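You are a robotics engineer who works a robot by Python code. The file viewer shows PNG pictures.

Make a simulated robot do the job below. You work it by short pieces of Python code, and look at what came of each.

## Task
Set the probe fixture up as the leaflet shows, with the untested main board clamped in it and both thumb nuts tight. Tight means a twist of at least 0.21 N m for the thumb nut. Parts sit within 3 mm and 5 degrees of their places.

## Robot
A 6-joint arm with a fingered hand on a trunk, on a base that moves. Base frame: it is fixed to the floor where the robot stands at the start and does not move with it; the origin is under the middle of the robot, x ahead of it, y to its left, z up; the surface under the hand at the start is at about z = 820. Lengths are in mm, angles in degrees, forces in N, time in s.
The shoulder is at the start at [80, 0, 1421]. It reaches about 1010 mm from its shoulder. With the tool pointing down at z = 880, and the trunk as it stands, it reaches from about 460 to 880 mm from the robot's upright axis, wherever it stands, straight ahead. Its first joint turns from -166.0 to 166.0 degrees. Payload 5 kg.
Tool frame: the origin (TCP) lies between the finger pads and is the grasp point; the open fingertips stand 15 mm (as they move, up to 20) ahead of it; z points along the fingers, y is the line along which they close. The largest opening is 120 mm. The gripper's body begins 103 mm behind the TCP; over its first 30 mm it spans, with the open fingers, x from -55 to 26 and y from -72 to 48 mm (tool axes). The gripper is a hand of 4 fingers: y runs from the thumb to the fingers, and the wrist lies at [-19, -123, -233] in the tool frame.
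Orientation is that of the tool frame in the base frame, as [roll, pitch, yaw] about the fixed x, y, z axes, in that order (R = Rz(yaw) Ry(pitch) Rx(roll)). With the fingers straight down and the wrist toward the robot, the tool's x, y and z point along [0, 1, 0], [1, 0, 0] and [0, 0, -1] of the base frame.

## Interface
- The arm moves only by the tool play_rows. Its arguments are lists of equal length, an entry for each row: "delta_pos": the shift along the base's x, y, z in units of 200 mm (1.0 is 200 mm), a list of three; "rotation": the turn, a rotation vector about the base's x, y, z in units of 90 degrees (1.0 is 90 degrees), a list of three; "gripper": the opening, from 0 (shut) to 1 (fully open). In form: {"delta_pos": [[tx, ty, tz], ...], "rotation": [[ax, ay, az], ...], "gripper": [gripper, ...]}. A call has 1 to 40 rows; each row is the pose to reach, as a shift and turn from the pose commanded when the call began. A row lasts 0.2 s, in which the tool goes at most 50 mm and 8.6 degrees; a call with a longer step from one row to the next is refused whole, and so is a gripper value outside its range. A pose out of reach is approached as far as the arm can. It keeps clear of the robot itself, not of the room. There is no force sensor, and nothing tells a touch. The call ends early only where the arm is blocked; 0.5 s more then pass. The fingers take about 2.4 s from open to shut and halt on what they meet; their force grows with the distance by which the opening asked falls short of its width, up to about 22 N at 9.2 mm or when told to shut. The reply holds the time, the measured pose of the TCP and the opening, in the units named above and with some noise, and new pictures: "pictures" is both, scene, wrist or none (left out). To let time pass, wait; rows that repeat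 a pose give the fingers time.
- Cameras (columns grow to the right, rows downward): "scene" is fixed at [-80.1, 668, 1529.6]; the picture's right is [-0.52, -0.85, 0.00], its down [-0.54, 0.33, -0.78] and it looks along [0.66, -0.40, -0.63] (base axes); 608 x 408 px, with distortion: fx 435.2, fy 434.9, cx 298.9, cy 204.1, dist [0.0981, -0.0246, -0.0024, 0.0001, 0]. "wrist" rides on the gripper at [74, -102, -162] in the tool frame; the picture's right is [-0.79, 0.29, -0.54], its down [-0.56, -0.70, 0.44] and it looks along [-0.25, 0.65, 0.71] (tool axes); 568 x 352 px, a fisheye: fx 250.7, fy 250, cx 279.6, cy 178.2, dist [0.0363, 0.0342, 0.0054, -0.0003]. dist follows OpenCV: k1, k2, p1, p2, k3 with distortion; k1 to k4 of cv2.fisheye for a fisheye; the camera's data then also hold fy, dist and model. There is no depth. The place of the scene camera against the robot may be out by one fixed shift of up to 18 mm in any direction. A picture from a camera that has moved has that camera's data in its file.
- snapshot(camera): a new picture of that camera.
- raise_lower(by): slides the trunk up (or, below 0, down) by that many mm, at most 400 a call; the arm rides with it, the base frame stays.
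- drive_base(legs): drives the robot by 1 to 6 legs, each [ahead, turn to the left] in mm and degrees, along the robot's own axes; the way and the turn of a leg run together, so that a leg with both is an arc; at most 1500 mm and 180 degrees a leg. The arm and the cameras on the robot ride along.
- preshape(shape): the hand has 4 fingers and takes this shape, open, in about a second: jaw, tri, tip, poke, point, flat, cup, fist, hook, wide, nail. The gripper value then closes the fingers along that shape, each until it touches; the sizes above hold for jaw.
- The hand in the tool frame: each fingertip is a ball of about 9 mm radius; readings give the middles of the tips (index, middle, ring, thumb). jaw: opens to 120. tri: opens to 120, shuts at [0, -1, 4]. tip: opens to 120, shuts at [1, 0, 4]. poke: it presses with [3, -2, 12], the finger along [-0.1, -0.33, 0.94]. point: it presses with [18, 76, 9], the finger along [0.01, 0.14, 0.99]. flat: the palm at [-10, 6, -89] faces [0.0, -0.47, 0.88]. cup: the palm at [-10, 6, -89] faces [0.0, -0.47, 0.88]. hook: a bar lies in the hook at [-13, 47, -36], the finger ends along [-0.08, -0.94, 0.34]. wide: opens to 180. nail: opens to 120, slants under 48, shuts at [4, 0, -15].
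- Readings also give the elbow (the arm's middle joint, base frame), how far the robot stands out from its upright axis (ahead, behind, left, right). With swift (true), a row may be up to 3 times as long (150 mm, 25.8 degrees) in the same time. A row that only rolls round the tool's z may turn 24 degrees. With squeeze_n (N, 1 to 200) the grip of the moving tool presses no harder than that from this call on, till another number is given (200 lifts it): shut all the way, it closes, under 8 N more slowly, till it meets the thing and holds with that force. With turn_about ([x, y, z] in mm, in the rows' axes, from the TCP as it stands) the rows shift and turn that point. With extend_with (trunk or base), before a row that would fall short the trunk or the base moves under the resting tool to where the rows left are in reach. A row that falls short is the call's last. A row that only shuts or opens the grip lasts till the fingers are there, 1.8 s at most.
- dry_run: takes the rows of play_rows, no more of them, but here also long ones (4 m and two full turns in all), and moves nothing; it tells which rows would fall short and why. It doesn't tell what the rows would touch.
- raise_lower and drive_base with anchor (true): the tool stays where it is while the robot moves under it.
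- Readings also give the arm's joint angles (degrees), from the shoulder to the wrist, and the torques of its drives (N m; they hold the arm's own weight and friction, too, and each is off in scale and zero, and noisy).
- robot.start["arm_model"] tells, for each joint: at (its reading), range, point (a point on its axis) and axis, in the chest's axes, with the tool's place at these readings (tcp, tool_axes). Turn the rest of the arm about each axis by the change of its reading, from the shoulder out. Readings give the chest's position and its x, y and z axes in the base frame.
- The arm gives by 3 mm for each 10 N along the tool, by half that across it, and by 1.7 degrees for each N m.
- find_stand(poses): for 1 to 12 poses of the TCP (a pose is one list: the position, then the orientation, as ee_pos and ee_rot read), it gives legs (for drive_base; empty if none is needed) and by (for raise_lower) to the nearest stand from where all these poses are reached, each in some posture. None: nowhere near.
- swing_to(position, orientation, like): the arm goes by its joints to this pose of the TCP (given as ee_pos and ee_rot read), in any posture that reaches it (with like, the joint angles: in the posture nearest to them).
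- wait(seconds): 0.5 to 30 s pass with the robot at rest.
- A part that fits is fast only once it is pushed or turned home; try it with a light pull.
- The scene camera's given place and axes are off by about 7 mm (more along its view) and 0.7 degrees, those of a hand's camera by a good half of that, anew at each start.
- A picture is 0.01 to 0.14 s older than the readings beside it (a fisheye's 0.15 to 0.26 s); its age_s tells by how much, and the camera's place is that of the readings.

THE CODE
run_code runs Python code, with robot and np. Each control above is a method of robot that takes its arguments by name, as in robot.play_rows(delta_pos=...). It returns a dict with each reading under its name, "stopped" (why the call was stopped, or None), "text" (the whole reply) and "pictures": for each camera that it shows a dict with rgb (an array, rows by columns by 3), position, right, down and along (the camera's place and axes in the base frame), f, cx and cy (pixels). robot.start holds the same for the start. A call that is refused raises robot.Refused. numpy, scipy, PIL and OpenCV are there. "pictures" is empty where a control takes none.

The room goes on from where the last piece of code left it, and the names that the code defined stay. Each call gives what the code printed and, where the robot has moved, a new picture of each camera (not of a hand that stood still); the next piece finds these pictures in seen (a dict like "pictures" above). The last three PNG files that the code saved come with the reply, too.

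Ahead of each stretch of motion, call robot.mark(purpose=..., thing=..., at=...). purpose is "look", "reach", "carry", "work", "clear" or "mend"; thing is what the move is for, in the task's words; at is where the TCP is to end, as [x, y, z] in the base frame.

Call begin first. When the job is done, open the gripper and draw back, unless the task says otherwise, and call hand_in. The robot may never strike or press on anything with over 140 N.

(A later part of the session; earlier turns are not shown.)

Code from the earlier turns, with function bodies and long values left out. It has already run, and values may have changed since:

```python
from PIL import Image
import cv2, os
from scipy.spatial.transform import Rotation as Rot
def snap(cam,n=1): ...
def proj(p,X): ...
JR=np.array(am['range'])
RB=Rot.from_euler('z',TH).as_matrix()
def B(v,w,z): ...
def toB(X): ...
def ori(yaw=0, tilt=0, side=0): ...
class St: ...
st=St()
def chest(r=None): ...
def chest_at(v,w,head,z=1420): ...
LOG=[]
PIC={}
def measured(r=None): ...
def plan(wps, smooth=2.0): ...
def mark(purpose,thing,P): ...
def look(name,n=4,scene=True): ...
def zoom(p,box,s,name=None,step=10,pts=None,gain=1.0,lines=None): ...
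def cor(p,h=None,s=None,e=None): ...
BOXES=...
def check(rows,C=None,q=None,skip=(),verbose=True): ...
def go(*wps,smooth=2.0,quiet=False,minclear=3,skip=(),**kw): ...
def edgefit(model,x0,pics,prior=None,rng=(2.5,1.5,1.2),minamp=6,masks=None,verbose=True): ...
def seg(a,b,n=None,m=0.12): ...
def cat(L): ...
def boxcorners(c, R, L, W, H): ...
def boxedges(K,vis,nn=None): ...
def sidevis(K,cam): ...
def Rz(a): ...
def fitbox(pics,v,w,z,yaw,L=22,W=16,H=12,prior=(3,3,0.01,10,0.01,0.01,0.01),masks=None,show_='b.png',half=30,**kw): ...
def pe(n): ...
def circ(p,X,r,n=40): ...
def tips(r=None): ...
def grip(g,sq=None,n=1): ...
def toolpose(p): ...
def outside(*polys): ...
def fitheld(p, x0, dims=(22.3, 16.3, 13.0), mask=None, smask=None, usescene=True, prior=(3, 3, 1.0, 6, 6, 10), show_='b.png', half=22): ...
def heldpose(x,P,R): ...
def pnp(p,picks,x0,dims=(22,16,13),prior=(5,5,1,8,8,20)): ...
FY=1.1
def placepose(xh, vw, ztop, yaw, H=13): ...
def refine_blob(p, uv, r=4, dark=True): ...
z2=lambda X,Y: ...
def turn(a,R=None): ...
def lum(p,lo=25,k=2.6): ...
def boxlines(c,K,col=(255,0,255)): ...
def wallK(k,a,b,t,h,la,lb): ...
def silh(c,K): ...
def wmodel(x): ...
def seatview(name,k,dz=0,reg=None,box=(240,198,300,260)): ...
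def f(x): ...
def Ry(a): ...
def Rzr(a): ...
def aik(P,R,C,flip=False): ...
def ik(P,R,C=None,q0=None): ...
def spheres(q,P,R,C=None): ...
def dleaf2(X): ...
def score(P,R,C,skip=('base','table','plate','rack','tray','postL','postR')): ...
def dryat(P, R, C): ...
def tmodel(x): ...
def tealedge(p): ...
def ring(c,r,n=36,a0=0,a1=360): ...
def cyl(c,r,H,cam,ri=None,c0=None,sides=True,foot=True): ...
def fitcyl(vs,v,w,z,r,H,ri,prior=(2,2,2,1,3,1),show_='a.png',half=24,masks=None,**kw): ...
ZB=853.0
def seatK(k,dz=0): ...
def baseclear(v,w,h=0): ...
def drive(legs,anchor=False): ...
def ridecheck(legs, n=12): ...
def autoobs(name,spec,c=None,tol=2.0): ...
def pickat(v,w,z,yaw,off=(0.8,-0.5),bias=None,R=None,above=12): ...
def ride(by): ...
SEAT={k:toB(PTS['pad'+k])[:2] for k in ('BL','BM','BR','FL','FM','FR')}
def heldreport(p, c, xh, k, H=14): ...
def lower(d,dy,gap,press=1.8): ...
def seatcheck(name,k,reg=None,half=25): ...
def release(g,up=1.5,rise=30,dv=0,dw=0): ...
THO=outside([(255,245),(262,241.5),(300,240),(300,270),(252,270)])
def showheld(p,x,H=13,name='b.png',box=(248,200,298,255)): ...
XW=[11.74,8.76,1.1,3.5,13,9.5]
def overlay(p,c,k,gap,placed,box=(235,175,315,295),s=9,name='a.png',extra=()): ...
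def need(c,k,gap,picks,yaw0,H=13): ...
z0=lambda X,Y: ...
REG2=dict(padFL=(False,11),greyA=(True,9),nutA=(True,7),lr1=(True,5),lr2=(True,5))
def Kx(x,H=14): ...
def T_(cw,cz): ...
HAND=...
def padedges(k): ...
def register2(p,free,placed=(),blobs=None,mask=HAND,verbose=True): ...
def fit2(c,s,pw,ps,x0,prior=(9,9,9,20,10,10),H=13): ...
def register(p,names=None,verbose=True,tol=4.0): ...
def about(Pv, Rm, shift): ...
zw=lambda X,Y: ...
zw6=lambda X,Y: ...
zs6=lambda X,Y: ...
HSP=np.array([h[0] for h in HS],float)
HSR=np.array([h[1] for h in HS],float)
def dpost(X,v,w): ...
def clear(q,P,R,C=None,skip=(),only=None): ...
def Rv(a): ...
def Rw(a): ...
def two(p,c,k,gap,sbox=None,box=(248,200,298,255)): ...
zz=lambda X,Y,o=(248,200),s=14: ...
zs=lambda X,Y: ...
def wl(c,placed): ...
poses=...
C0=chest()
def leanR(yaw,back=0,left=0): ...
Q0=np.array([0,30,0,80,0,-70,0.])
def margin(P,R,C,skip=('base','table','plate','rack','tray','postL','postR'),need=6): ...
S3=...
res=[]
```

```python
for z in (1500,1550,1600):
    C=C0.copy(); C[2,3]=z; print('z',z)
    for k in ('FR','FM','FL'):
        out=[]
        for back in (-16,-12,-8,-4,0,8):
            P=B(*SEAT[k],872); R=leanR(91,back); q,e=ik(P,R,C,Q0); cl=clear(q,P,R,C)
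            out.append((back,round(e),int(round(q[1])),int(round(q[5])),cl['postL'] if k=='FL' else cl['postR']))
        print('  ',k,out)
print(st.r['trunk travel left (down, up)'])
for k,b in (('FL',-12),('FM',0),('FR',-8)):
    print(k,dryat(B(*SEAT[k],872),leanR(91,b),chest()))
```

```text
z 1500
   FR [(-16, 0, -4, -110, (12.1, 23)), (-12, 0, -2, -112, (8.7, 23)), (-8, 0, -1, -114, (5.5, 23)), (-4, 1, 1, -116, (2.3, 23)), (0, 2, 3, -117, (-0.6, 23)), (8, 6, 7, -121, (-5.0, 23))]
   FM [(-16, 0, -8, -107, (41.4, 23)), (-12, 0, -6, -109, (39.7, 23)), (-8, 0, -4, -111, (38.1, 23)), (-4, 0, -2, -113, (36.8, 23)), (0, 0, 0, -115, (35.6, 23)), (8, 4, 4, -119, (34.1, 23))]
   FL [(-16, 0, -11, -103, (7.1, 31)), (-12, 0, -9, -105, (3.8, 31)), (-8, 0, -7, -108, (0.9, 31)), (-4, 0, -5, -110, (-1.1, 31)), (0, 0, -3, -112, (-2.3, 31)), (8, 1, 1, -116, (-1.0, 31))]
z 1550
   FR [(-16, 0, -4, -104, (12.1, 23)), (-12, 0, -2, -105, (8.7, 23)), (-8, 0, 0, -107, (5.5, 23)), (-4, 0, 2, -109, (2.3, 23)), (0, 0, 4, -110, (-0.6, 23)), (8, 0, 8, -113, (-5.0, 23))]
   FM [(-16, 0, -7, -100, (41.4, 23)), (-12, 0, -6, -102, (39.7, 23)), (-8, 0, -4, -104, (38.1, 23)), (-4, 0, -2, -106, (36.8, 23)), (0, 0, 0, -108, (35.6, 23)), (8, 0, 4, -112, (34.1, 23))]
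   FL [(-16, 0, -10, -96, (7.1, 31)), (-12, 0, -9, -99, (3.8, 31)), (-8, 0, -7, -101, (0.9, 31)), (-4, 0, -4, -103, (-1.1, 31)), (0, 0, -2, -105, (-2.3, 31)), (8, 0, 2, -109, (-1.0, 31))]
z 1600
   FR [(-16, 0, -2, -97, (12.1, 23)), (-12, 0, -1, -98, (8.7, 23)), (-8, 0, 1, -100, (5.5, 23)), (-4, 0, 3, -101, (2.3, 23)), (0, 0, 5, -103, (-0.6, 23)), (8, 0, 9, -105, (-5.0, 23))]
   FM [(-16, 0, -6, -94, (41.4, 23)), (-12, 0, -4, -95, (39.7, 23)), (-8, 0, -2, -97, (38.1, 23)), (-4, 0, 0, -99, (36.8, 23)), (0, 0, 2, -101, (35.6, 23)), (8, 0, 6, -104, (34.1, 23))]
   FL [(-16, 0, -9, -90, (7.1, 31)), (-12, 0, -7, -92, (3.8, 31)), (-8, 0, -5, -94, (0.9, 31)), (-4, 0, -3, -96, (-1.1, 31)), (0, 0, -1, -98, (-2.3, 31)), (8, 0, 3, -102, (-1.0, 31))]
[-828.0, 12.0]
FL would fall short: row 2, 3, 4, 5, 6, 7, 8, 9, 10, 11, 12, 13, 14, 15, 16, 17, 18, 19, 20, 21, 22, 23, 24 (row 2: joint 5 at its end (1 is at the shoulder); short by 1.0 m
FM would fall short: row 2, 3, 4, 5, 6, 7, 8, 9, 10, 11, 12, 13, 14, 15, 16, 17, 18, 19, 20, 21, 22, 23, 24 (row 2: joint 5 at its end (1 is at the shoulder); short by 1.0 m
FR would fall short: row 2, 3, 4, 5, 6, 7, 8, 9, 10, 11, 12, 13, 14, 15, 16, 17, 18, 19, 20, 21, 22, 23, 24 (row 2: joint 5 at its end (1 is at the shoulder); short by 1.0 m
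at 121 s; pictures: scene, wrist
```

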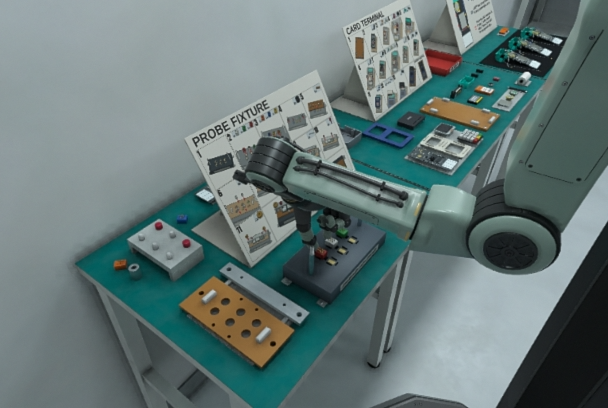

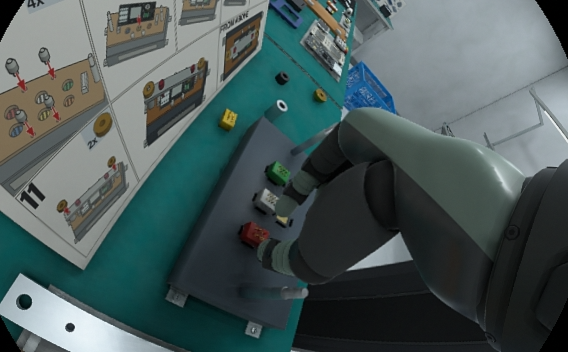

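```python
S3['FR']=(B(477.5,29.6,872),leanR(-89,-5)); S3['FL']=(B(475.8,109.7,872),leanR(-89,-8)); S3['FM']=(B(476.5,69.6,872),leanR(-89,0))
def after(legs,C=None):
    C=(chest() if C is None else C).copy(); n=30
    for a,t in legs:
        for i in range(n):
            D=np.eye(4); D[:3,:3]=Rz(t/n); D[:3,3]=Rz(t/n/2)@[a/n,0,0]; C=C@D
    return C
for legs in ([[-40,0]],[[-55,0]],[[-70,0]],[[-30,15]],[[-45,15]],[[-20,25]]):
    Cs=after(legs); print(legs,toB(Cs[:3,3])[:2],baseclear(*toB(Cs[:3,3])[:2]).min())
    for z in (1300,1325,1350,1375,1400,1425,1450,1500):
        C=Cs.copy(); C[2,3]=z; print('   ',z,{k:round(float(margin(P,R,C)[0]),1) for k,(P,R) in S3.items()})
```

```text
[[-40, 0]] [64.4 78.7] 54.0
    1300 {'orange': 14.6, 'blue': 20.8, 'yellow': 17.5, 'FR': -9.1, 'FM': -16.3, 'FL': -14.6}
    1325 {'orange': 12.5, 'blue': 19.1, 'yellow': 15.8, 'FR': -5.7, 'FM': -13.2, 'FL': -11.4}
    1350 {'orange': 9.8, 'blue': 17.1, 'yellow': 14.4, 'FR': -2.2, 'FM': -10.0, 'FL': -8.2}
    1375 {'orange': 6.1, 'blue': 14.8, 'yellow': 13.2, 'FR': 2.3, 'FM': -6.8, 'FL': -4.9}
    1400 {'orange': -1.2, 'blue': 12.0, 'yellow': 12.3, 'FR': 2.8, 'FM': -3.5, 'FL': -1.6}
    1425 {'orange': -11.4, 'blue': 8.3, 'yellow': 11.6, 'FR': 1.7, 'FM': 0.8, 'FL': 2.5}
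    1450 {'orange': -23.4, 'blue': 2.4, 'yellow': 11.2, 'FR': 0.9, 'FM': 4.1, 'FL': 1.7}
    1500 {'orange': -49.2, 'blue': -23.0, 'yellow': 11.2, 'FR': 0.2, 'FM': 3.8, 'FL': 1.1}
[[-55, 0]] [51.4 71.3] 64.0
    1300 {'orange': 10.9, 'blue': 18.1, 'yellow': 18.5, 'FR': -9.5, 'FM': -16.4, 'FL': -14.6}
    1325 {'orange': 8.1, 'blue': 16.3, 'yellow': 16.8, 'FR': -6.1, 'FM': -13.4, 'FL': -11.5}
    1350 {'orange': 4.2, 'blue': 14.1, 'yellow': 15.4, 'FR': -2.7, 'FM': -10.3, 'FL': -8.3}
    1375 {'orange': -3.1, 'blue': 11.4, 'yellow': 14.3, 'FR': 1.7, 'FM': -7.1, 'FL': -5.1}
    1400 {'orange': -13.6, 'blue': 7.8, 'yellow': 13.4, 'FR': 4.7, 'FM': -3.9, 'FL': -1.8}
    1425 {'orange': -24.7, 'blue': 2.1, 'yellow': 12.7, 'FR': 3.7, 'FM': 0.4, 'FL': 2.5}
    1450 {'orange': -36.5, 'blue': -8.9, 'yellow': 12.3, 'FR': 2.9, 'FM': 3.7, 'FL': 3.8}
    1500 {'orange': -61.9, 'blue': -35.1, 'yellow': 12.3, 'FR': 2.1, 'FM': 5.8, 'FL': 3.1}
[[-70, 0]] [38.4 63.9] 74.0
    1300 {'orange': 5.7, 'blue': 15.1, 'yellow': 19.6, 'FR': -9.8, 'FM': -16.5, 'FL': -14.5}
    1325 {'orange': 0.8, 'blue': 13.0, 'yellow': 17.9, 'FR': -6.5, 'FM': -13.5, 'FL': -11.5}
    1350 {'orange': -7.3, 'blue': 10.4, 'yellow': 16.6, 'FR': -3.2, 'FM': -10.5, 'FL': -8.4}
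    1375 {'orange': -16.9, 'blue': 6.9, 'yellow': 15.4, 'FR': 1.2, 'FM': -7.3, 'FL': -5.2}
    1400 {'orange': -27.2, 'blue': 1.0, 'yellow': 14.5, 'FR': 4.5, 'FM': -4.1, 'FL': -2.0}
    1425 {'orange': -38.1, 'blue': -9.5, 'yellow': 13.9, 'FR': 5.6, 'FM': 0.1, 'FL': 2.3}
    1450 {'orange': -49.7, 'blue': -21.5, 'yellow': 13.5, 'FR': 4.8, 'FM': 3.4, 'FL': 5.5}
    1500 {'orange': -74.6, 'blue': -47.4, 'yellow': 13.5, 'FR': 4.1, 'FM': 7.9, 'FL': 5.2}
[[-30, 15]] [75.3 80.4] 50.0
    1300 {'orange': 16.2, 'blue': 21.3, 'yellow': 17.9, 'FR': -7.3, 'FM': -14.6, 'FL': -12.8}
    1325 {'orange': 14.2, 'blue': 19.6, 'yellow': 17.2, 'FR': -3.8, 'FM': -11.4, 'FL': -9.6}
    1350 {'orange': 11.7, 'blue': 17.7, 'yellow': 15.8, 'FR': 0.7, 'FM': -8.2, 'FL': -6.2}
    1375 {'orange': 8.6, 'blue': 15.4, 'yellow': 14.6, 'FR': 4.2, 'FM': -4.9, 'FL': -2.9}
    1400 {'orange': 4.0, 'blue': 12.7, 'yellow': 13.7, 'FR': 2.8, 'FM': -1.6, 'FL': 1.5}
    1425 {'orange': -5.2, 'blue': 9.1, 'yellow': 13.1, 'FR': 1.7, 'FM': 2.7, 'FL': 1.8}
    1450 {'orange': -17.3, 'blue': 3.9, 'yellow': 12.7, 'FR': 0.9, 'FM': 4.4, 'FL': 1.1}
    1500 {'orange': -43.2, 'blue': -20.7, 'yellow': 12.7, 'FR': 0.2, 'FM': 3.5, 'FL': 0.4}
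[[-45, 15]] [63.4 71.4] 61.0
    1300 {'orange': 12.8, 'blue': 18.8, 'yellow': 18.8, 'FR': -7.9, 'FM': -15.0, 'FL': -13.1}
    1325 {'orange': 10.4, 'blue': 17.0, 'yellow': 17.9, 'FR': -4.5, 'FM': -11.9, 'FL': -9.9}
    1350 {'orange': 7.3, 'blue': 14.9, 'yellow': 16.5, 'FR': -1.1, 'FM': -8.7, 'FL': -6.7}
    1375 {'orange': 2.3, 'blue': 12.3, 'yellow': 15.4, 'FR': 3.4, 'FM': -5.5, 'FL': -3.4}
    1400 {'orange': -7.0, 'blue': 9.0, 'yellow': 14.5, 'FR': 4.5, 'FM': -2.2, 'FL': 0.9}
    1425 {'orange': -18.2, 'blue': 4.1, 'yellow': 13.9, 'FR': 3.5, 'FM': 2.1, 'FL': 3.8}
    1450 {'orange': -30.1, 'blue': -5.7, 'yellow': 13.5, 'FR': 2.7, 'FM': 5.4, 'FL': 3.1}
    1500 {'orange': -55.6, 'blue': -32.1, 'yellow': 13.5, 'FR': 2.0, 'FM': 5.4, 'FL': 2.4}
[[-20, 25]] [84.5 85.2] 44.0
    1300 {'orange': 17.2, 'blue': 21.5, 'yellow': 17.6, 'FR': -6.0, 'FM': -13.3, 'FL': -11.4}
    1325 {'orange': 15.3, 'blue': 19.9, 'yellow': 18.3, 'FR': -2.4, 'FM': -10.1, 'FL': -8.1}
    1350 {'orange': 13.0, 'blue': 18.0, 'yellow': 16.9, 'FR': 2.1, 'FM': -6.8, 'FL': -4.7}
    1375 {'orange': 10.1, 'blue': 15.7, 'yellow': 15.8, 'FR': 4.3, 'FM': -3.5, 'FL': -1.4}
    1400 {'orange': 6.1, 'blue': 13.0, 'yellow': 14.9, 'FR': 2.9, 'FM': 0.8, 'FL': 2.5}
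    1425 {'orange': -3.3, 'blue': 9.6, 'yellow': 14.3, 'FR': 1.9, 'FM': 4.2, 'FL': 1.4}
    1450 {'orange': -13.1, 'blue': 4.6, 'yellow': 13.9, 'FR': 1.1, 'FM': 4.3, 'FL': 0.7}
    1500 {'orange': -39.2, 'blue': -19.3, 'yellow': 13.9, 'FR': 0.4, 'FM': 3.5, 'FL': 0.0}
at 121 s; pictures: none, as the robot has not moved
```

```python
BOXES['greyB']=([773,360,820],[795,382,850]); BOXES['pins']=([730,260,820],[840,322,873]); BOXES['blocks']=([492,20,850],[518,120,873])
assert ridecheck([[-55,0]])>0
Cs=after([[-55,0]]); C=Cs.copy(); C[2,3]=1350
for z in (839,865): 
    P=B(832.7,375,z); q,e=ik(P,ori(-40),C,Q0); print(z,e,q,{k:v for k,v in clear(q,P,ori(-40),C).items() if v[0]<30})
mark('reach','orange block',B(832.7,375,839))
drive([[-55,0]])
```

```text
ride: base [  51.4   71.3 1549.9] tcp [457.7  85.4 903.8] base clear 32.0 {'postL': (13.5, 21), 'base': (31.4, 20), 'blocks': (15.4, 20)}
839 0.0 [  1.2  54.7   0.   29.2 -36.  -72.3  76.2] {'rack': (10.6, 22), 'greyB': (8.8, 21), 'pins': (12.5, 30), 'table': (23.0, 22)}
865 0.0 [  1.2  53.1   0.   37.  -35.  -77.3  72.5] {'rack': (18.5, 22), 'greyB': (16.9, 19), 'pins': (27.7, 22)}
t 122.2 bench [458.3  86.1 902.9] err [0. 0. 0.] [0. 0. 0.] w 28.2 q [15.1, -2.3, 0.0, 98.6, -34.3, -110.9, 95.2] stopped None
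base [52.9 71. ] 29.7 chest [  53.5   71.  1547.6]
at 122 s; pictures: scene, wrist
```

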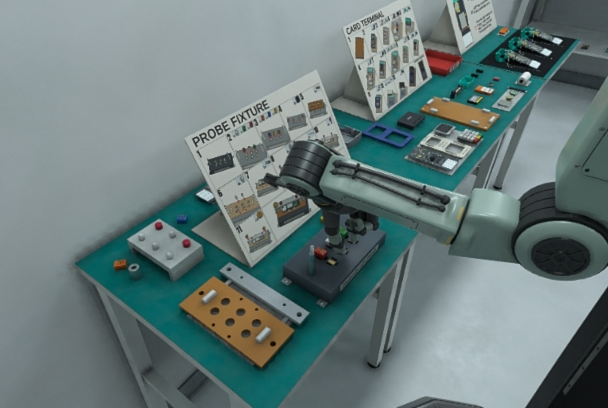

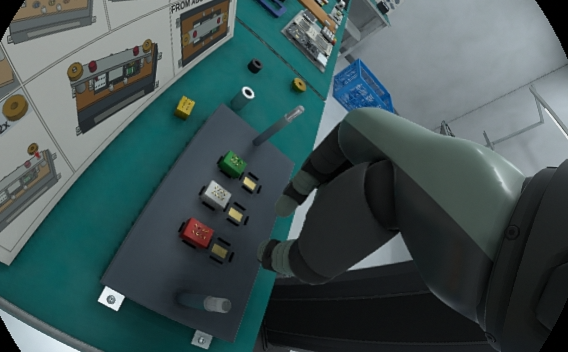

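```python
p=look('F0',8); c=register2(p,['FL','FM','FR'],['BL','BM','BR'],REG2)
box=(170,140,270,275)
Image.fromarray(np.hstack([zoom(p,box,7,gain=1.6),zoom(p,box,7,gain=1.6,lines=wl(c,['BL','BM','BR'])+[proj(c,e[0]) for k in ('FL','FM','FR') for e in padedges(k)])])).save('a.png')
print(XW)
```

```text
fit [0.33, -0.95, -0.37, 0.21, 0.1, -0.01] n [206] mad px 0.13
[11.74, 8.76, 1.1, 3.5, 13, 9.5]
at 122 s; pictures: a.png
```

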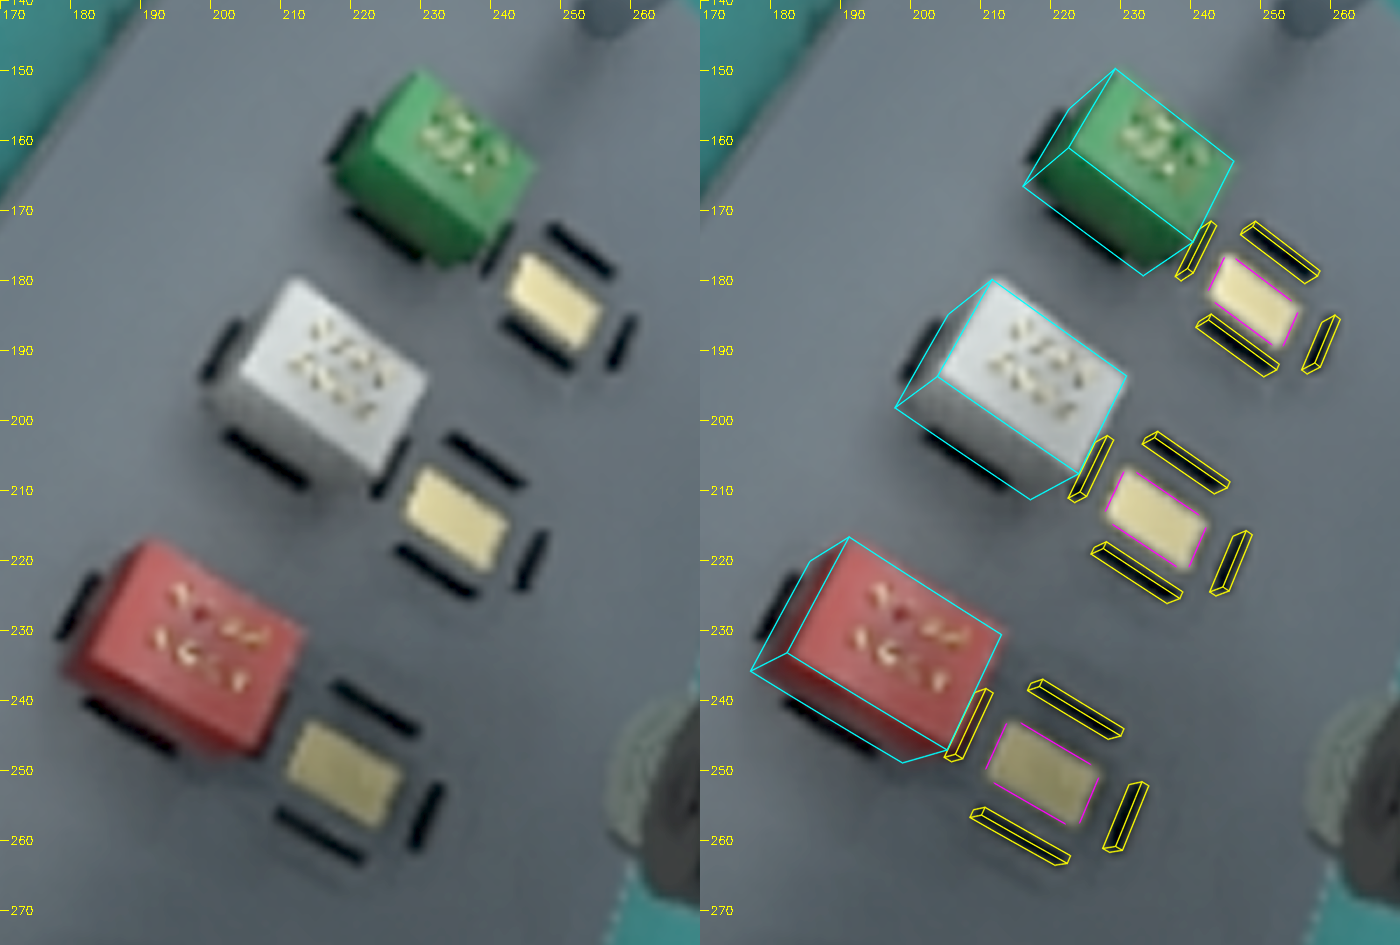

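```python
PL={}
for k in ('BL','BM','BR'): PL[k]=fitbox([c],*SEAT[k],ZB+14,FY,H=13,show_=None)[:4]
def plK(k,H=13): x=PL[k]; return boxcorners(B(*x[:3]),RB@Rz(x[3]),22,16,H)
def hull(u,s=1.12):
    o=cv2.convexHull(np.asarray(u,np.float32))[:,0]; return o.mean(0)+(o-o.mean(0))*s
def register3(p,free,placed,blobs=None,mask=None,occ=(),verbose=True,prior=(.8,.8,.8,.2,.2,.2),rng=(2.0,1.5,1.0)):
    c0=register(p,blobs,verbose=False) if blobs else cor(p); base=dict(c0); base['cor']=False; zero=np.zeros(6)
    mask=(HAND if p['model']=='fisheye' else (lambda u:np.ones(len(u),bool))) if mask is None else mask
    L=[]
    for k in free:
        L+=padedges(k)
        for K in wallK(k,*XW): L+=[seg(K[a],K[b],6) for a,b in silh(c0,K) if np.linalg.norm(K[a]-K[b])>5]
    X,T=cat(L) if L else (np.zeros((0,3)),np.zeros((0,3)))
    if L and placed:
        ok=outside(*[hull(proj(c0,plK(k))) for k in placed])(proj(c0,X)); X,T=X[ok],T[ok]
    if placed:
        X2,T2=cat([seg(plK(k)[i],plK(k)[(i+1)%4],10) for k in placed for i in range(4)]); X=np.r_[X,X2]; T=np.r_[T,T2]
    m2=outside(*occ) if len(occ) else (lambda u:np.ones(len(u),bool))
    def model(e):
        Rm=Rot.from_rotvec(np.radians(e[3:])).as_matrix(); return [((X-c0['position']-e[:3])@Rm+c0['position'],T@Rm)]
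    e=edgefit(model,zero,[c0],prior,rng=rng,masks=[lambda u:mask(u)&m2(u)],verbose=verbose)
    register3.e=e
    return cor(base,h=zero,s=zero,e=e)
s=register3(p['scene'],['FL','FM','FR'],['BL','BM'],prior=(1.5,1.5,1.5,.02,.02,.02)); ES=register3.e.copy()
sb=(305,222,360,270)
Image.fromarray(np.hstack([zoom(s,sb,12,gain=1.6),zoom(s,sb,12,gain=1.6,lines=wl(s,['BL','BM','BR']))])).save('b.png')
mark('reach','orange block',B(832.7,375,839))
go(dict(P=B(470,100,965)),dict(P=B(620,300,1040),R=ori(-62),g=0.25),dict(P=B(832.7,375,1066),R=ori(-40),g=0.25),smooth=2.5)
```

```text
fit [503.93, 110.1, 867.0, 2.38, 22.0, 16.0, 13.0] n [81] mad px 0.08
fit [504.89, 69.93, 867.0, -1.18, 22.0, 16.0, 13.0] n [80] mad px 0.17
fit [505.34, 29.86, 867.0, -1.62, 22.0, 16.0, 13.0] n [81] mad px 0.12
fit [0.04, -0.32, -0.97, -0.0, 0.0, 0.0] n [200] mad px 0.14
Traceback (most recent call last):
  File "code92", line 28, in <module>
    go(dict(P=B(470,100,965)),dict(P=B(620,300,1040),R=ori(-62),g=0.25),dict(P=B(832.7,375,1066),R=ori(-40),g=0.25),smooth=2.5)
    ~~^^^^^^^^^^^^^^^^^^^^^^^^^^^^^^^^^^^^^^^^^^^^^^^^^^^^^^^^^^^^^^^^^^^^^^^^^^^^^^^^^^^^^^^^^^^^^^^^^^^^^^^^^^^^^^^^^^^^^^^^^
  File "code13", line 46, in go
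    rows=plan(wps,smooth); gate(rows)
                           ~~~~^^^^^^
  File "code13", line 44, in gate
    if not t.startswith('every row is in reach'): raise RuntimeError(t)
                                                  ^^^^^^^^^^^^^^^^^^^^^
RuntimeError: would fall short: row 3, 4, 5, 6, 7 (row 3: joint 5 at its end (1 is at the shoulder); short by 34.0 mm and 2.0 degrees; another posture of the arm reaches the last pose; with extend_with the robot looks for a place from which the rows are in reach)
fingertips at the last pose, as now bent (base frame): [[675.0, 629.0, 1061.0], [646.0, 627.0, 1122.0], [635.0, 607.0, 1131.0], [632.0, 644.0, 1063.0]]
at 122 s; pictures: scene, wrist, b.png
```

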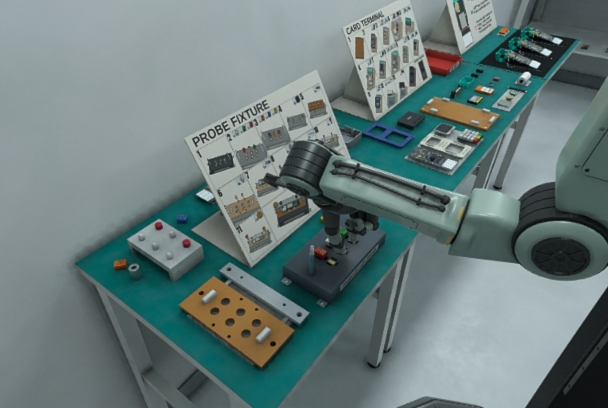

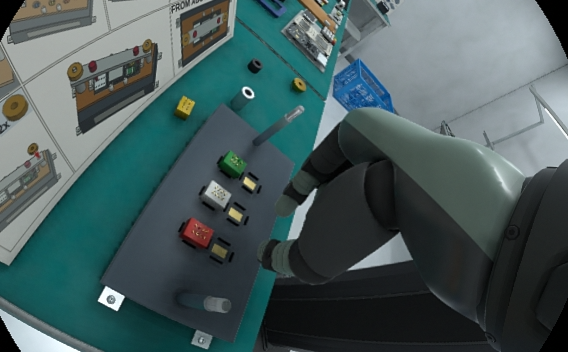

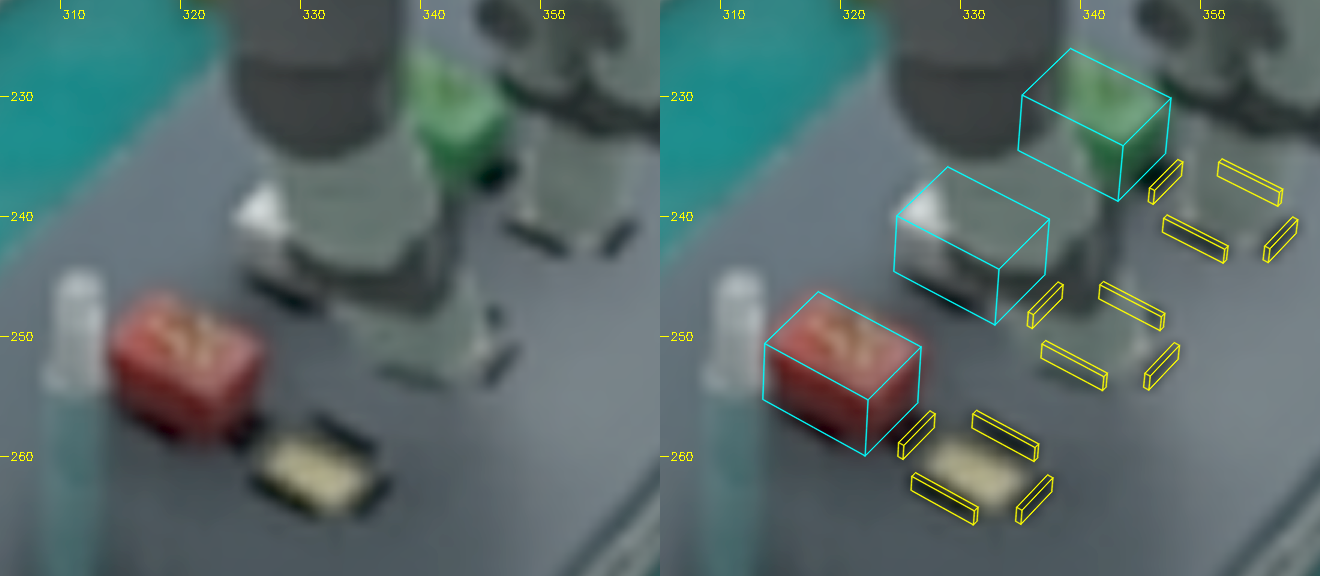

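```python
def trial(*wps,smooth=2.5,C=None,skip=()):
    rows=plan(wps,smooth); em,mm,worst,q=check(rows,C=C,skip=skip)
    Q=[]; q=np.array(st.r['joint angles'])
    for P,R,g in rows: q,e=ik(P,R,C,q); Q.append(q)
    Q=np.array(Q); print('  q2 min',Q[:,1].min().round(1),'q6 min',Q[:,5].min().round(1),'q4 min',Q[:,3].min().round(1)); return rows
W=[dict(P=B(530,90,925),R=ori(-88)),dict(P=B(585,170,955),R=ori(-80)),dict(P=B(660,320,1000),R=ori(-60),g=0.25),dict(P=B(832.7,375,1066),R=ori(-40),g=0.25)]
trial(*W)
```

```text
rows 16 ik err 0 joint margin 4.3 max dq 8.6 q end [  1.1  52.5   0.   38.9 -34.9 -78.4  71.8] 
  near: {'postL': (30.8, 21, 1), 'base': (32.9, 20, 0), 'blocks': (24.4, 20, 1)}
  q2 min -1.7 q6 min -110.7 q4 min 38.9
at 122 s; pictures: none, as the robot has not moved
```

```python
go(*W,smooth=2.5)
ride(-200); 
p=look('O1',6); c=cor(p); s=cor(p['scene'])
x=fitbox([c,s],832.7,375,833,50.3,H=13,masks=[lambda u:HAND(u)&THO(u),None]); print(x)
S=register3(p['scene'],['FL','FM','FR'],['BL','BM','BR'],prior=(1.5,1.5,1.5,.02,.02,.02)); ES=register3.e.copy()
Image.fromarray(np.hstack([zoom(S,sb,12,gain=1.6),zoom(S,sb,12,gain=1.6,lines=wl(S,['BL','BM','BR']))])).save('a.png')
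```

```text
rows 16 ik err 0 joint margin 4.3 max dq 8.6 q end [  1.1  52.5   0.   38.9 -34.9 -78.4  71.8] 
  near: {'postL': (30.8, 21, 1), 'base': (32.9, 20, 0), 'blocks': (24.4, 20, 1)}
t 125.6 bench [ 831.   374.6 1066.2] err [-1.7 -0.4  0.2] [ 0.   0.5 -0.3] w 29.6 q [1.2, 53.0, 0.0, 37.6, -34.8, -78.2, 72.2] stopped None
t 128.6 bench [830.9 374.1 868.2] err [-1.8 -0.9  2.2] [0.1 0.2 0.1] w 29.6 q [1.2, 52.4, 0.0, 38.4, -34.7, -77.8, 72.0] stopped None
chest z 1351.0
fit [831.7, 372.47, 833.0, 53.03, 22.0, 16.0, 13.0] n [44, 55] mad px 0.12
[831.7 372.5 833.   53.   22.   16.   13. ]
fit [0.54, -0.73, -1.51, 0.0, 0.0, 0.0] n [263] mad px 0.14
at 129 s; pictures: scene, wrist, b.png, a.png
```

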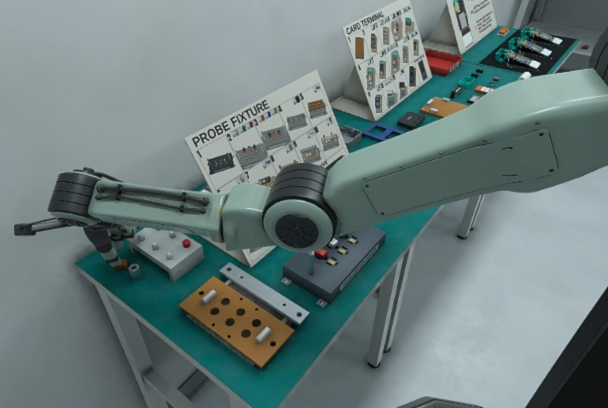

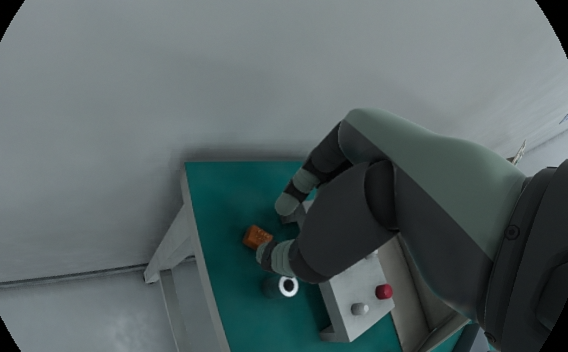

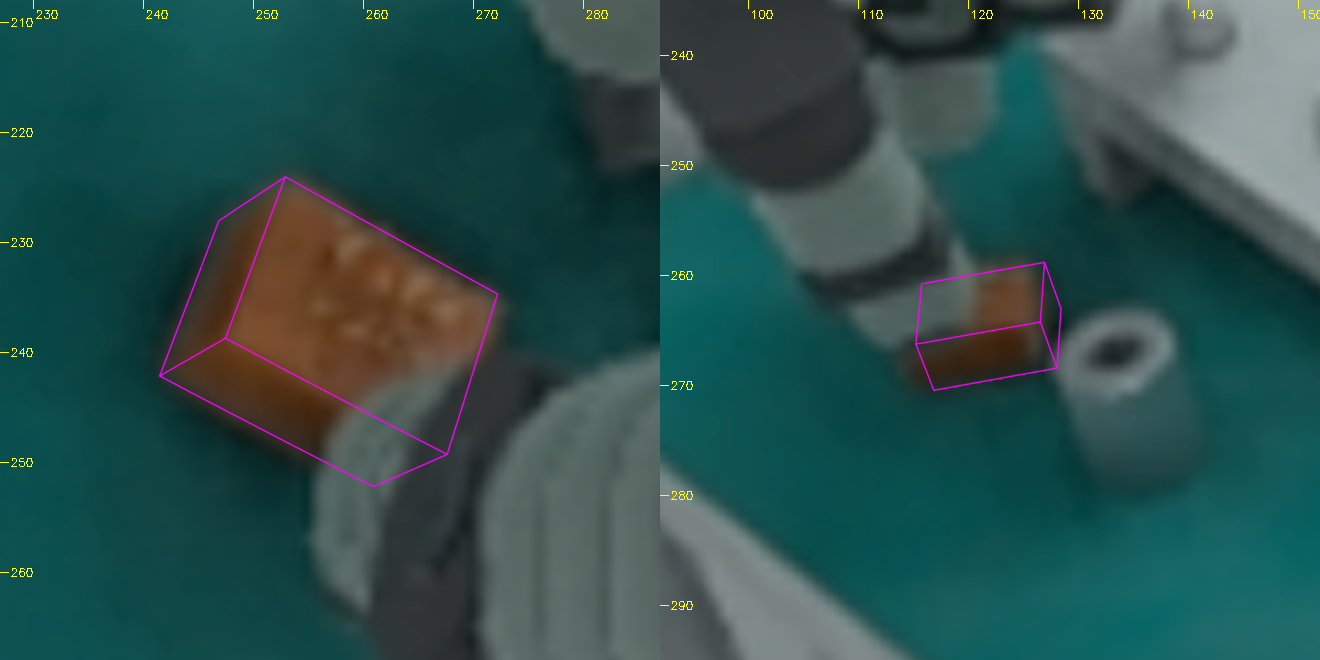

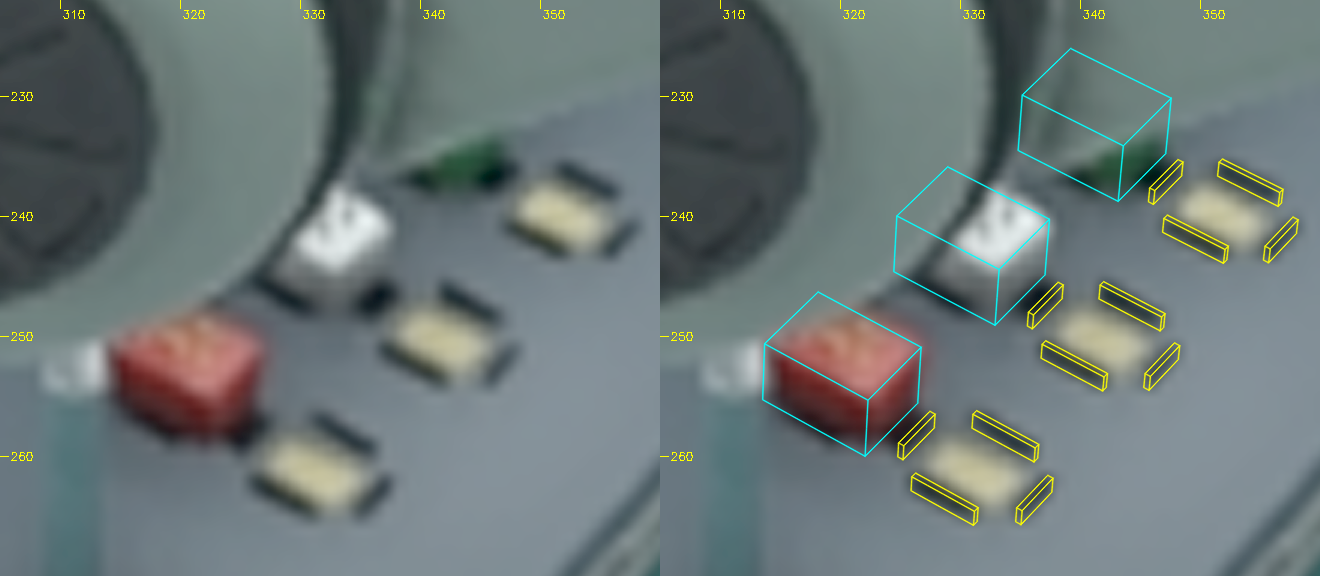

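```python
x=fitbox([c],831.7,372.5,833,53,H=13,masks=[lambda u:HAND(u)&THO(u)],show_=None)
Ms=[measured()[0]]; print(toB(measured()[0]), toB(st.P))
# TCP as the camera's averaged place tells it
def tcp_from(p):
    Rm=measured()[1]; return p['position']-Rm@np.array([74,-102,-162.])
print(toB(tcp_from(p)))
RO=Rz(x[3]-1.1)@leanR(-92.2,-5)
pickat(x[0],x[1],839,None,R=RO,bias=np.array(B(-1.5,-0.8,1.0)))
grip(0,8); tips()
p=look('O2',4); zoom(p,(235,190,315,260),10,'a.png',gain=1.7)
```

```text
fit [831.39, 372.72, 833.0, 51.58, 22.0, 16.0, 13.0] n [44] mad px 0.04
[830.9 374.1 868.2] [832.7 375.  866. ]
[832.  371.9 866.3]
rows 4 ik err 0 joint margin 37.0 max dq 2.4 q end [  1.7  49.2   0.   39.6 -34.2 -73.2  77. ] 
  near: {'greyB': (6.9, 21, 3), 'pins': (5.9, 30, 3)}
t 129.6 bench [832.2 370.6 845. ] err [-0.6 -2.   7.1] [-0.4 -0.3 -0.1] w 29.6 q [1.8, 48.9, 0.0, 40.9, -34.5, -73.9, 76.3] stopped None
tips [ 1.4 24.5  4.3] [  0.2 -25.4   3.7] mid [ 0.8 -0.4  4. ] gap 31.9 width 29.6
t 131.5 bench [832.5 370.3 844.8] err [-0.3 -2.3  6.9] [-0.5 -0.2  0.2] w 7.0 q [1.8, 49.0, 0.0, 40.8, -34.5, -73.8, 76.1] stopped None
tips [ 3.3 10.4  3.6] [ -0.4 -12.3   2.9] mid [ 1.4 -1.   3.2] gap 5.0 width 7.0
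at 132 s; pictures: scene, wrist, a.png
```

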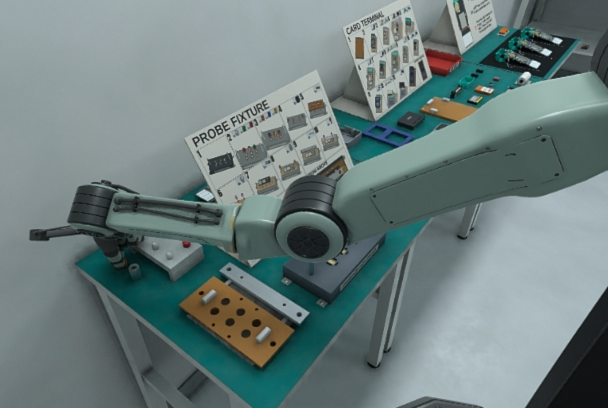

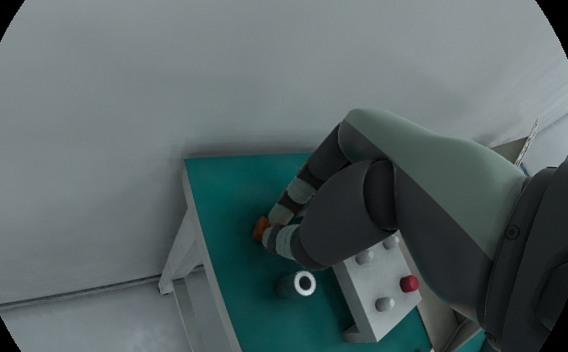

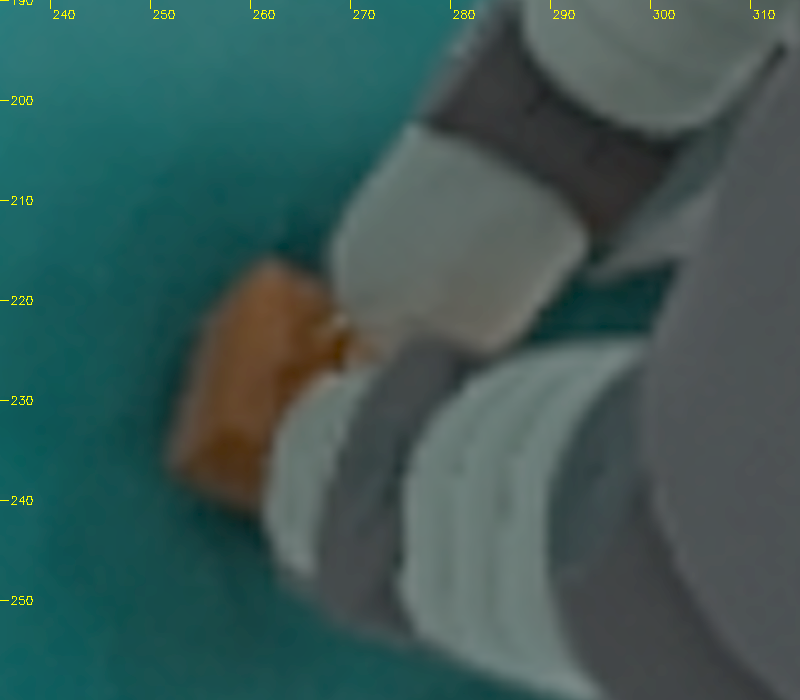

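```python
print(st.r['text'])
print(LOG[-2]['text'])
print(PIC['O1']['r']['text'])
s=p['scene']; zoom(s,(60,170,220,300),8,'b.png',gain=1.5); zoom(p,(230,150,440,350),5,'a.png',gain=1.6)
```

```text
time_s: 131.5
ee_pos: [655.6, 632.7, 844.8]
ee_rot: [179.7, -4.8, 68.5]
gripper_width: 7.0
shape: tip
fingertips: [[3.3, 10.4, 3.6], [-11.3, -4.6, -62.1], [-33.3, -8.8, -71.2], [-0.4, -12.3, 2.9]]
joint angles: [1.8, 49.0, 0.0, 40.8, -34.5, -73.8, 76.1]
joint torques: [0.5, 23.71, 0.6, 5.91, 0.04, 0.44, -0.04]
elbow: [297.4, 391.0, 1112.7]
joints allow a turn about the tool's z of: [10.0, -110.0]
trunk travel left (down, up): [-628.0, 212.0]
robot x, y, heading: [25.5, 84.9, 49.7]
stands out: [862.0, 296.0, 338.0, 338.0]
chest position: [24.0, 82.3, 1351.5]
chest axes: [[0.6474, 0.7622, 0.0011], [-0.7622, 0.6474, 0.0], [-0.0007, -0.0008, 1.0]]
time_s: 129.6
ee_pos: [655.2, 632.9, 845.0]
ee_rot: [179.7, -4.9, 68.2]
gripper_width: 29.6
shape: tip
fingertips: [[1.4, 24.5, 4.3], [-11.1, -5.3, -55.9], [-32.7, -8.5, -66.2], [0.2, -25.4, 3.7]]
joint angles: [1.8, 48.9, 0.0, 40.9, -34.5, -73.9, 76.3]
joint torques: [0.74, 24.11, 0.68, 5.27, 0.19, 0.59, 0.06]
elbow: [297.9, 390.4, 1114.7]
joints allow a turn about the tool's z of: [10.0, -110.0]
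trunk travel left (down, up): [-628.0, 212.0]
robot x, y, heading: [25.4, 84.9, 49.7]
stands out: [862.0, 296.0, 338.0, 338.0]
chest position: [23.8, 82.4, 1351.7]
chest axes: [[0.6472, 0.7623, 0.0012], [-0.7623, 0.6472, -0.0002], [-0.0009, -0.0007, 1.0]]
time_s: 128.6
ee_pos: [652.8, 635.7, 868.2]
ee_rot: [-179.8, 0.0, 70.1]
gripper_width: 29.6
shape: tip
fingertips: [[1.4, 24.5, 4.3], [-11.1, -5.3, -55.9], [-33.6, -8.0, -65.5], [0.2, -25.4, 3.7]]
joint angles: [1.2, 52.4, 0.0, 38.4, -34.7, -77.8, 72.0]
joint torques: [1.46, 31.95, 0.44, 8.56, -1.43, 0.64, -0.04]
elbow: [305.2, 403.6, 1133.4]
trunk travel left (down, up): [-628.0, 212.0]
robot x, y, heading: [25.5, 84.9, 49.7]
stands out: [873.0, 296.0, 338.0, 338.0]
chest position: [25.3, 82.7, 1351.0]
chest axes: [[0.6473, 0.7623, 0.0001], [-0.7623, 0.6473, 0.0], [-0.0001, -0.0001, 1.0]]
at 132 s; pictures: b.png, a.png
```

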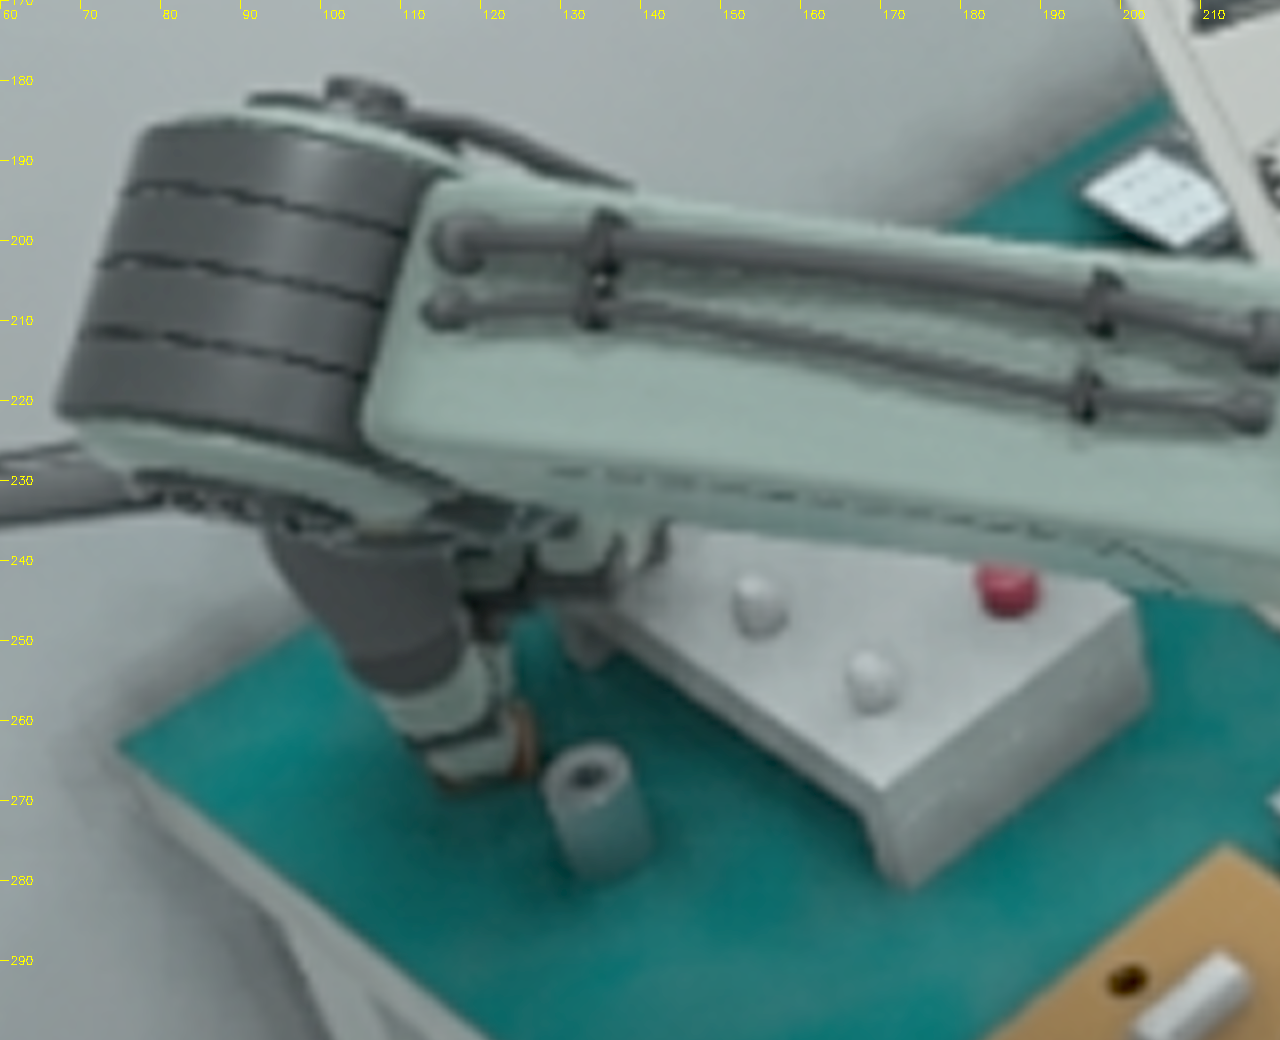

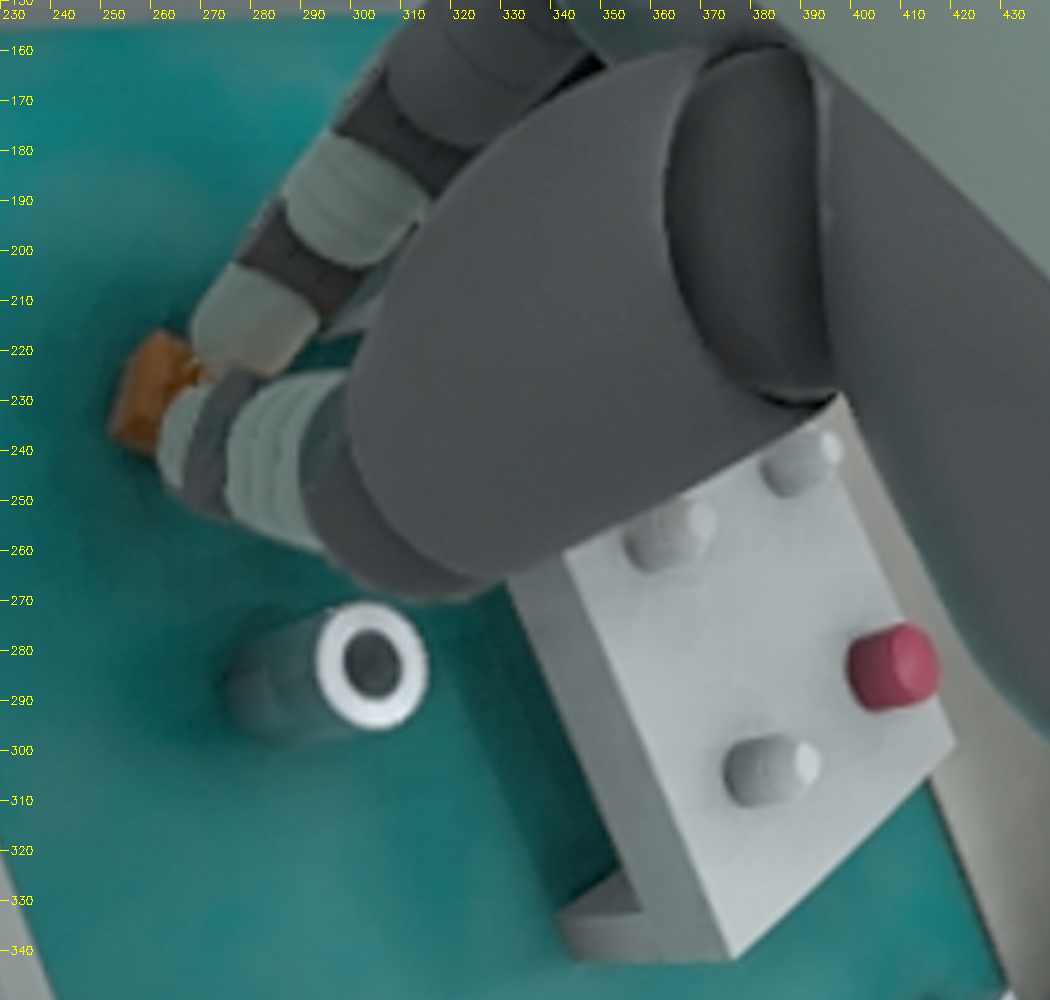

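```python
s=cor(snap('scene',12)); s1=cor(PIC['O1']['scene']); s0=cor(PIC['F0']['scene'])
P,R=measured(); bx=(100,220,165,275)
ft=np.array(st.r['fingertips']); pts=proj(s,P+ft@R.T)
Image.fromarray(np.hstack([zoom(lum(s,10,1.6),bx,11,pts=pts),zoom(lum(s0,10,1.4),bx,11,pts=proj(s0,[B(830,313,859),B(830,313,872),B(856,336,859),B(785,312,872)]))])).save('a.png')
Image.fromarray(np.hstack([zoom(s,bx,11,gain=1.5),zoom(s1,bx,11,gain=1.5)])).save('b.png')
c1=cor(PIC['O1']); c2=cor(PIC['O2'])
zoom(c1,(270,180,420,350),6,'c.png',gain=1.5,pts=proj(c1,[B(830,313,859),B(830,313,872),B(856,336,859),B(785,312,872),B(785,312,859),B(714,336,859),B(740,311,872),B(740.6,268.8,869.5)]))
```

```text
at 132 s; pictures: a.png, b.png, c.png
```

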